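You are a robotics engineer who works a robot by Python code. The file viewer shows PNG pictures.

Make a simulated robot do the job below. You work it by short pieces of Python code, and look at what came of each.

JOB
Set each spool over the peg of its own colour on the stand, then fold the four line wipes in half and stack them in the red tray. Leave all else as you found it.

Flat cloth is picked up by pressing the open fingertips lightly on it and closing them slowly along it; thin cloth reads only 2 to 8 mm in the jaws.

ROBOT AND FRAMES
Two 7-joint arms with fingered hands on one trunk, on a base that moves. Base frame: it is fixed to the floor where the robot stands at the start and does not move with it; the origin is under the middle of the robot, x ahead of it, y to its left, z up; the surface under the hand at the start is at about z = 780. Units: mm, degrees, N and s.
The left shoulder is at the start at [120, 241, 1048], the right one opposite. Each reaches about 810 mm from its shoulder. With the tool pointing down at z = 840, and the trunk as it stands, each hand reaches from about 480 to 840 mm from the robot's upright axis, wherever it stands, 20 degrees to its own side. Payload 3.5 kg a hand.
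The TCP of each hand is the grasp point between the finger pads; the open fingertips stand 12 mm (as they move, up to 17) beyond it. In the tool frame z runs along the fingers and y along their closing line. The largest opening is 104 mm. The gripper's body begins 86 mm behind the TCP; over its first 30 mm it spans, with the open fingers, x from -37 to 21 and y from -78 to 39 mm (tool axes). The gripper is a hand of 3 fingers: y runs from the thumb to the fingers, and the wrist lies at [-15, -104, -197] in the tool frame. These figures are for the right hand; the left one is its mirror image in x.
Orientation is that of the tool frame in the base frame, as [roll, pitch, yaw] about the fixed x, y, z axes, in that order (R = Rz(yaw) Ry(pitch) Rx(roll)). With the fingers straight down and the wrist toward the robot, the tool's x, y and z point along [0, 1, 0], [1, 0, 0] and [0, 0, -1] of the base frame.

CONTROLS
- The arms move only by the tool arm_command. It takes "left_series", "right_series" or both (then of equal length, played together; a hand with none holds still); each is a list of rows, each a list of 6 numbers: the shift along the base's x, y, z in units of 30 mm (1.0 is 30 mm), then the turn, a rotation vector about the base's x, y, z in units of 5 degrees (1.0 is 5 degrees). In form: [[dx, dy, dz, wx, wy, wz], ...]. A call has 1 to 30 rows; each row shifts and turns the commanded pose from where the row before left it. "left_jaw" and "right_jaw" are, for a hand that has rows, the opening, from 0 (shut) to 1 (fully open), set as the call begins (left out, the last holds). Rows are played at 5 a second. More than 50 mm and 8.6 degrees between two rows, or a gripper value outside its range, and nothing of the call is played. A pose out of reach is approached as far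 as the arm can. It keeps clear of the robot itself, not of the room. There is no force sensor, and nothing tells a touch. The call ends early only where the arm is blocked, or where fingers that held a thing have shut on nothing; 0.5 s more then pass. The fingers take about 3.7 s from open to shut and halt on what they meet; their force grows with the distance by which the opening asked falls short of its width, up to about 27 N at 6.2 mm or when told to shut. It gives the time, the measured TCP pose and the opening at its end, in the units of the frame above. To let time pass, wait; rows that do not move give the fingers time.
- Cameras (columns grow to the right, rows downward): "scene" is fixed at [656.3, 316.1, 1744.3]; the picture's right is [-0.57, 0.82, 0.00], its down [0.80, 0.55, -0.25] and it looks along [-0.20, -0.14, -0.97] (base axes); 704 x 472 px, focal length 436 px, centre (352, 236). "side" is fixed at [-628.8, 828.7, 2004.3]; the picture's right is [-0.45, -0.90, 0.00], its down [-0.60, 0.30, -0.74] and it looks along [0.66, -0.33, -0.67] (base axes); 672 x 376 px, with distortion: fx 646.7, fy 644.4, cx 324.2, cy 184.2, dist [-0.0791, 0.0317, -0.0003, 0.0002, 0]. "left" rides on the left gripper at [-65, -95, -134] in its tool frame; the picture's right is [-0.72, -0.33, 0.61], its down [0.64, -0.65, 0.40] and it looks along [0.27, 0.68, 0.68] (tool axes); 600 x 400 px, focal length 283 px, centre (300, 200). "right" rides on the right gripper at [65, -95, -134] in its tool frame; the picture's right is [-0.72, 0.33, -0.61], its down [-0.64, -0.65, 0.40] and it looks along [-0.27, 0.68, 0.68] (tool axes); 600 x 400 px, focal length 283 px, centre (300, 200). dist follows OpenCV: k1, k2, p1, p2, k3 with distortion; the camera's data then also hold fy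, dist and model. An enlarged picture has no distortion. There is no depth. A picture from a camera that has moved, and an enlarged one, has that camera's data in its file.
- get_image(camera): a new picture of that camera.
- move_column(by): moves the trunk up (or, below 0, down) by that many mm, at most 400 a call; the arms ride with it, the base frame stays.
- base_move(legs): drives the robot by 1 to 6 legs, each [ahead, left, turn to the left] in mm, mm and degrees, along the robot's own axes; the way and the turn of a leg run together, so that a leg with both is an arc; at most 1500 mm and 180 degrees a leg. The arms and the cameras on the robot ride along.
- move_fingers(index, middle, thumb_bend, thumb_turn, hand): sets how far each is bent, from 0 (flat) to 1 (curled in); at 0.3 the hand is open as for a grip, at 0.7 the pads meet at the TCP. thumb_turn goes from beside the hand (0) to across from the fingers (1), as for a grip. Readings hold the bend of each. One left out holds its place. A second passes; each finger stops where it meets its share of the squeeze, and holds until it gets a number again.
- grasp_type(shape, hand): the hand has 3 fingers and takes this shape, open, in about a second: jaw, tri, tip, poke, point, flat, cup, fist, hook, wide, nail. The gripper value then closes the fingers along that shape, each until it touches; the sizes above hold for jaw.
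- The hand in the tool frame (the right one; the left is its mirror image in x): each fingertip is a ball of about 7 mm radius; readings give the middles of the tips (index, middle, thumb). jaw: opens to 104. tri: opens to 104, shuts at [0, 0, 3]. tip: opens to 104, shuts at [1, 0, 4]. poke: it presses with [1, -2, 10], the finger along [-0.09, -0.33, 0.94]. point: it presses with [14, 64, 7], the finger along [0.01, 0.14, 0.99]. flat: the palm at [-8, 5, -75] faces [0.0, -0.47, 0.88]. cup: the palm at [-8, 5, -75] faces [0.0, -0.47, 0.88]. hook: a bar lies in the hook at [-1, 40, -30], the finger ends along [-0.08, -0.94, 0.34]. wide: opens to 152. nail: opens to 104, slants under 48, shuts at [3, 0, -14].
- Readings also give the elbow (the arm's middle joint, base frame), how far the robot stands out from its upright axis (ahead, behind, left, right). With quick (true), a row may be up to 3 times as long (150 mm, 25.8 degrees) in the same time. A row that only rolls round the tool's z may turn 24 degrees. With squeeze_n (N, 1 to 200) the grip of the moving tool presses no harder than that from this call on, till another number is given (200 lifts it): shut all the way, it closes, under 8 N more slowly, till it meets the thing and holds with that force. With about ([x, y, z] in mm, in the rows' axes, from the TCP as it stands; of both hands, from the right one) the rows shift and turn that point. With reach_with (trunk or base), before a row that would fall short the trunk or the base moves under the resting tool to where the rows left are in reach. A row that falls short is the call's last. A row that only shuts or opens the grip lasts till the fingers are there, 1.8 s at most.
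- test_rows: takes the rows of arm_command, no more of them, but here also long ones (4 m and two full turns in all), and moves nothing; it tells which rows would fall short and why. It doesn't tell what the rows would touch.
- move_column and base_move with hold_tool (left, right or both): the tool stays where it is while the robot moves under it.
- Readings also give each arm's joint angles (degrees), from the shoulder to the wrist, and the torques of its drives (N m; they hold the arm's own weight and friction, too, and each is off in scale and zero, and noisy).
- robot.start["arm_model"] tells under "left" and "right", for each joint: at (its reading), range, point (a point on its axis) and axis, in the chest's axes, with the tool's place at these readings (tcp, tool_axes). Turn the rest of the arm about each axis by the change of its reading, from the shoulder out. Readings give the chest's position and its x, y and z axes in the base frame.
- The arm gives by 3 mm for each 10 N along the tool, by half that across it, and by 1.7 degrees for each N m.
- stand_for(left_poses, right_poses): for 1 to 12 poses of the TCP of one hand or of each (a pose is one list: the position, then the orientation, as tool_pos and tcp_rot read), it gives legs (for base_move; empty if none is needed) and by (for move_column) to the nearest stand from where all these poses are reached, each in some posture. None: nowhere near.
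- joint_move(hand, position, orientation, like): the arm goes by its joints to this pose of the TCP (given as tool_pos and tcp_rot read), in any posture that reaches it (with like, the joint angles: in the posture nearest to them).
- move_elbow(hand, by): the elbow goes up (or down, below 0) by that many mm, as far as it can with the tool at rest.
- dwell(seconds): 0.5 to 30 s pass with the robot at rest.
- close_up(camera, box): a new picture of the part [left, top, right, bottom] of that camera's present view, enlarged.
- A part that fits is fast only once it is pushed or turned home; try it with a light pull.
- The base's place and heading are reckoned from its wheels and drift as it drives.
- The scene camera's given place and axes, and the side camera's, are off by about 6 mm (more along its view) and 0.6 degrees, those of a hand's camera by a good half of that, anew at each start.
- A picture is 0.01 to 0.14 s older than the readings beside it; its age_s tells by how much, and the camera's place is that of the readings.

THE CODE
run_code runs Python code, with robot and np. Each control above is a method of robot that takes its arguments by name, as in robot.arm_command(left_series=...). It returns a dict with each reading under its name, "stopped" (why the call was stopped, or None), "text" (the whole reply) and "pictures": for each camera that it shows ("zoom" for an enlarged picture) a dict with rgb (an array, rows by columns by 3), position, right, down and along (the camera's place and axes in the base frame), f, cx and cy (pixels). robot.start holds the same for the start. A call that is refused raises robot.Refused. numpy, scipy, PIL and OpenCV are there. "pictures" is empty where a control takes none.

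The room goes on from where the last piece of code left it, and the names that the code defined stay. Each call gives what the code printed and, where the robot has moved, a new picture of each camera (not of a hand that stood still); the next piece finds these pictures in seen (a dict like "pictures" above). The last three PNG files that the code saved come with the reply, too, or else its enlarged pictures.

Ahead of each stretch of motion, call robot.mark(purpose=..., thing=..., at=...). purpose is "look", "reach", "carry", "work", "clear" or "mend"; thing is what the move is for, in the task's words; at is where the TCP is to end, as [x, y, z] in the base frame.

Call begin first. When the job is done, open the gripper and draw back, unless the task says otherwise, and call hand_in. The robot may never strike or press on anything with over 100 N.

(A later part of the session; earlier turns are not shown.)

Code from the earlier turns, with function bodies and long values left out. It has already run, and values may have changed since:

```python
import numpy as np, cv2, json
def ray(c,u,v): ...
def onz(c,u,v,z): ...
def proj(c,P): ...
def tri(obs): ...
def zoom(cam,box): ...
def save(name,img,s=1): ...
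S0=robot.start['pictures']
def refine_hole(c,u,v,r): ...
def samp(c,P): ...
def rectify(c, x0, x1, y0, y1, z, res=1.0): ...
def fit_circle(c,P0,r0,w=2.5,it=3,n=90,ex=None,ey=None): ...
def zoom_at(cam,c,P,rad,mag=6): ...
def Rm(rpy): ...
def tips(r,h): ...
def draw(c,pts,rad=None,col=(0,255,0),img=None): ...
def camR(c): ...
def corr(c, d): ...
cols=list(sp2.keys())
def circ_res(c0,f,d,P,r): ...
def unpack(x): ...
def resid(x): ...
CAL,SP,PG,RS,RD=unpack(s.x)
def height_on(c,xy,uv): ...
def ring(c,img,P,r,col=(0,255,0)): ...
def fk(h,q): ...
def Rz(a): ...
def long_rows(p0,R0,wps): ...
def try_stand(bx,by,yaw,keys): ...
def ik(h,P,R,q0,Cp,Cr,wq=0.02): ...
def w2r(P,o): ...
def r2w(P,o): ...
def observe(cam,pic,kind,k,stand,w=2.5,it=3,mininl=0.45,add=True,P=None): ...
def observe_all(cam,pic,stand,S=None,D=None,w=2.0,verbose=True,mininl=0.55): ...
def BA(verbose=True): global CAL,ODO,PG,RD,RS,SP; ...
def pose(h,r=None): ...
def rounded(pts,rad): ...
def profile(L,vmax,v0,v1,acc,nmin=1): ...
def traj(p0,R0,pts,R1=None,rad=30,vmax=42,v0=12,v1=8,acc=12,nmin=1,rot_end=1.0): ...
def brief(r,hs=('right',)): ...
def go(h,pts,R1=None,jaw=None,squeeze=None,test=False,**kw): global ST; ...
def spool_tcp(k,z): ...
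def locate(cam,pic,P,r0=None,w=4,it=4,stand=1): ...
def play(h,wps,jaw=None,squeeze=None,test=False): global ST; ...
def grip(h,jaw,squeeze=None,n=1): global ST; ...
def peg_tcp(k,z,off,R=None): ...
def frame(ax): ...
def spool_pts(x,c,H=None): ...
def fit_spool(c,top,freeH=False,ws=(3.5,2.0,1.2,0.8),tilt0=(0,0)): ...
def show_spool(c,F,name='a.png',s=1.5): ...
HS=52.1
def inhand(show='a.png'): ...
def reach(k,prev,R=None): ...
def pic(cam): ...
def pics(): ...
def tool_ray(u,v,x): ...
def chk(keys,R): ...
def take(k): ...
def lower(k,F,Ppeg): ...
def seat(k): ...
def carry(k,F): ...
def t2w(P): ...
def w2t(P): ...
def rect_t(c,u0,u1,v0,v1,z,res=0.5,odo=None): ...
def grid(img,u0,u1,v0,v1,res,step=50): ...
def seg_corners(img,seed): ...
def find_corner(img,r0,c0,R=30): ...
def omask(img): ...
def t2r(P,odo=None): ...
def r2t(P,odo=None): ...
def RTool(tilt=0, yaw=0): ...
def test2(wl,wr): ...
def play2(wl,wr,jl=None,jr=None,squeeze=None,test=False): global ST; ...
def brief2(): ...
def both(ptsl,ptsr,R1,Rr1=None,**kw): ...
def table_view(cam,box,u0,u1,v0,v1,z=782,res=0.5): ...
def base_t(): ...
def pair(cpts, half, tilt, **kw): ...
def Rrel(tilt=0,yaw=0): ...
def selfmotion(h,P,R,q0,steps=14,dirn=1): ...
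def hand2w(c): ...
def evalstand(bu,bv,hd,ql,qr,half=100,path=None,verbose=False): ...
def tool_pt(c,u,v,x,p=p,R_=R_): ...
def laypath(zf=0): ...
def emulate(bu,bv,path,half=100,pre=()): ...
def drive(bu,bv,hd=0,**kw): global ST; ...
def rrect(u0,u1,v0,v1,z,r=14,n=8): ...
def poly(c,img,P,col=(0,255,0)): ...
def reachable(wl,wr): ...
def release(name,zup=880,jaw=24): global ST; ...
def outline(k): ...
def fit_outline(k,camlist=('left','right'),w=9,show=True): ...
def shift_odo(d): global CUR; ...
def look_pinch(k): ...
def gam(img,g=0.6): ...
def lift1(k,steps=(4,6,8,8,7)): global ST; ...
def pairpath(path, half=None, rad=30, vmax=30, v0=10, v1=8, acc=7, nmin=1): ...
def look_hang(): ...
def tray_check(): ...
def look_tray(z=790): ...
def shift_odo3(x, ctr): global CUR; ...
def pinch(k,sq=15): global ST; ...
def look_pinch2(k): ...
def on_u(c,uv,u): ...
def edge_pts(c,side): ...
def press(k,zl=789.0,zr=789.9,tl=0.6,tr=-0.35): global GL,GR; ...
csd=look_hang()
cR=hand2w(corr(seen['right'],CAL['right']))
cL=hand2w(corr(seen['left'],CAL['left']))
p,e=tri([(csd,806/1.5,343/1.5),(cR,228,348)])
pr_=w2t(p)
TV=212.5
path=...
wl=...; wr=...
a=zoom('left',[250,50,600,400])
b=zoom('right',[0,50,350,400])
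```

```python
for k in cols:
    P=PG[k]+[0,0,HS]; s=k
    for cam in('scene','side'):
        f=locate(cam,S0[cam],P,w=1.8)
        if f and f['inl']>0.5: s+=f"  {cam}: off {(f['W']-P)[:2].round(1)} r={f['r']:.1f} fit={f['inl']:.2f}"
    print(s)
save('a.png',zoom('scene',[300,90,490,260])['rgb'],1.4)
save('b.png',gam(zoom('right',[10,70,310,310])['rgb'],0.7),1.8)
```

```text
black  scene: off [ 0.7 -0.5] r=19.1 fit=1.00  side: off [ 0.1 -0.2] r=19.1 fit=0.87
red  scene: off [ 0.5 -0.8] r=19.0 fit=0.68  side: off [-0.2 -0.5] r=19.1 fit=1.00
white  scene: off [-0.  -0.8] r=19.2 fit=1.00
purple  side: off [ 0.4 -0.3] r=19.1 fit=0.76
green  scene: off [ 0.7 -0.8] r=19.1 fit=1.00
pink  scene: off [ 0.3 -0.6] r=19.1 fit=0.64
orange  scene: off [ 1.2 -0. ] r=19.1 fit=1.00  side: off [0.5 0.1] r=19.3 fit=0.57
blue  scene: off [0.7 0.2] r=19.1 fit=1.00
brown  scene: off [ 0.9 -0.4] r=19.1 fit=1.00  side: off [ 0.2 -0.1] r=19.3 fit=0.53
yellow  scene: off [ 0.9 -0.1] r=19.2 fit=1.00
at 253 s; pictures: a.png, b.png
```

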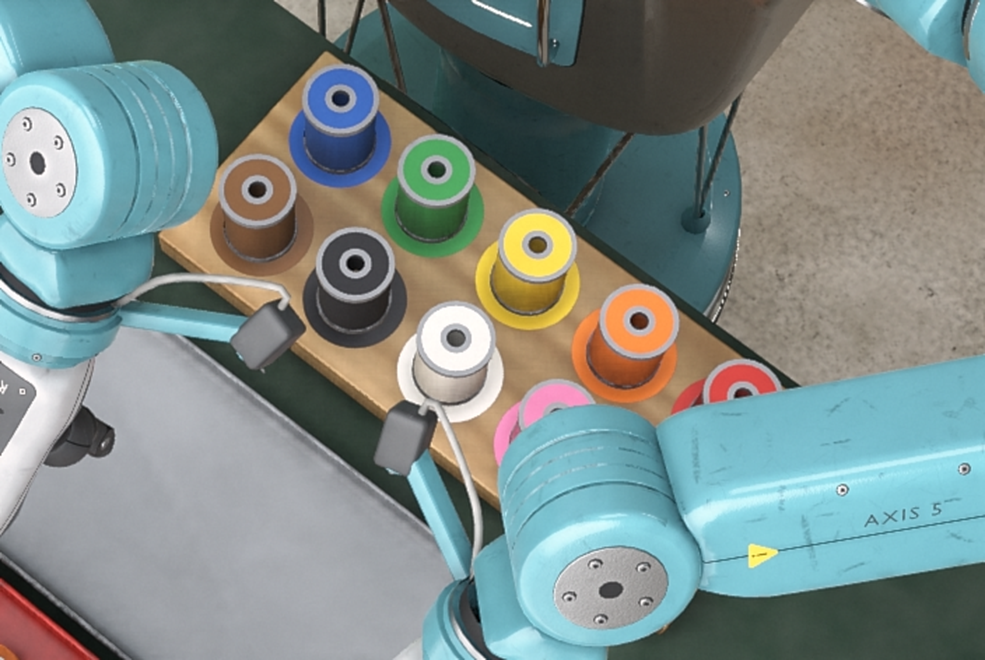

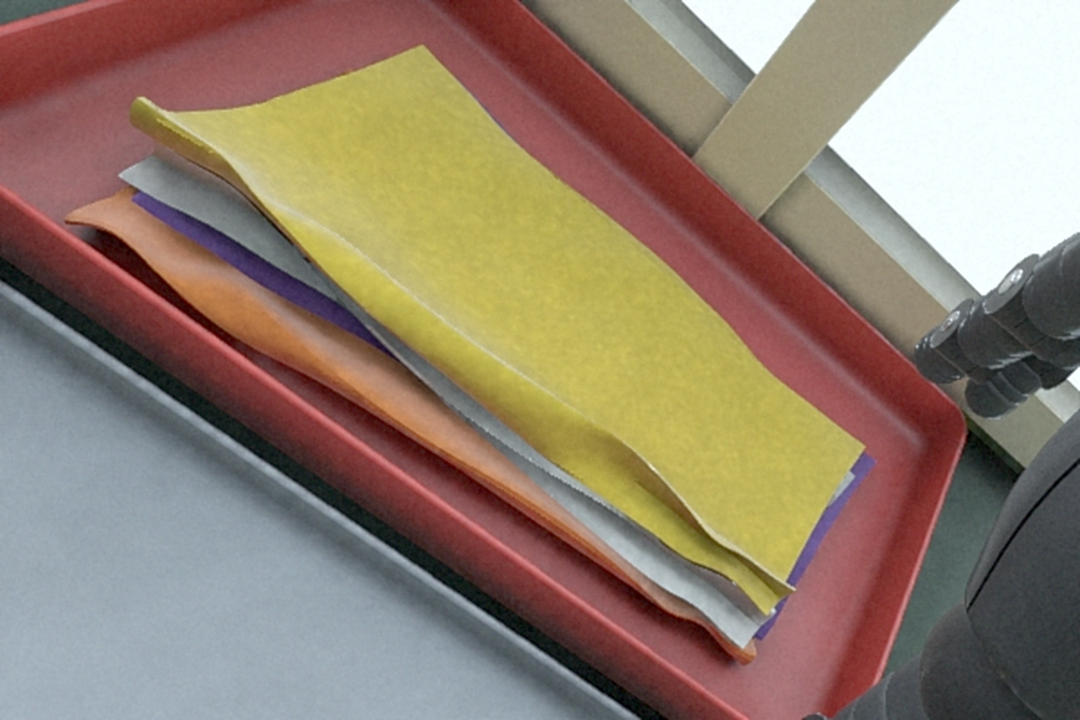

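Request:
hand_in()

```text
Handed in.
```

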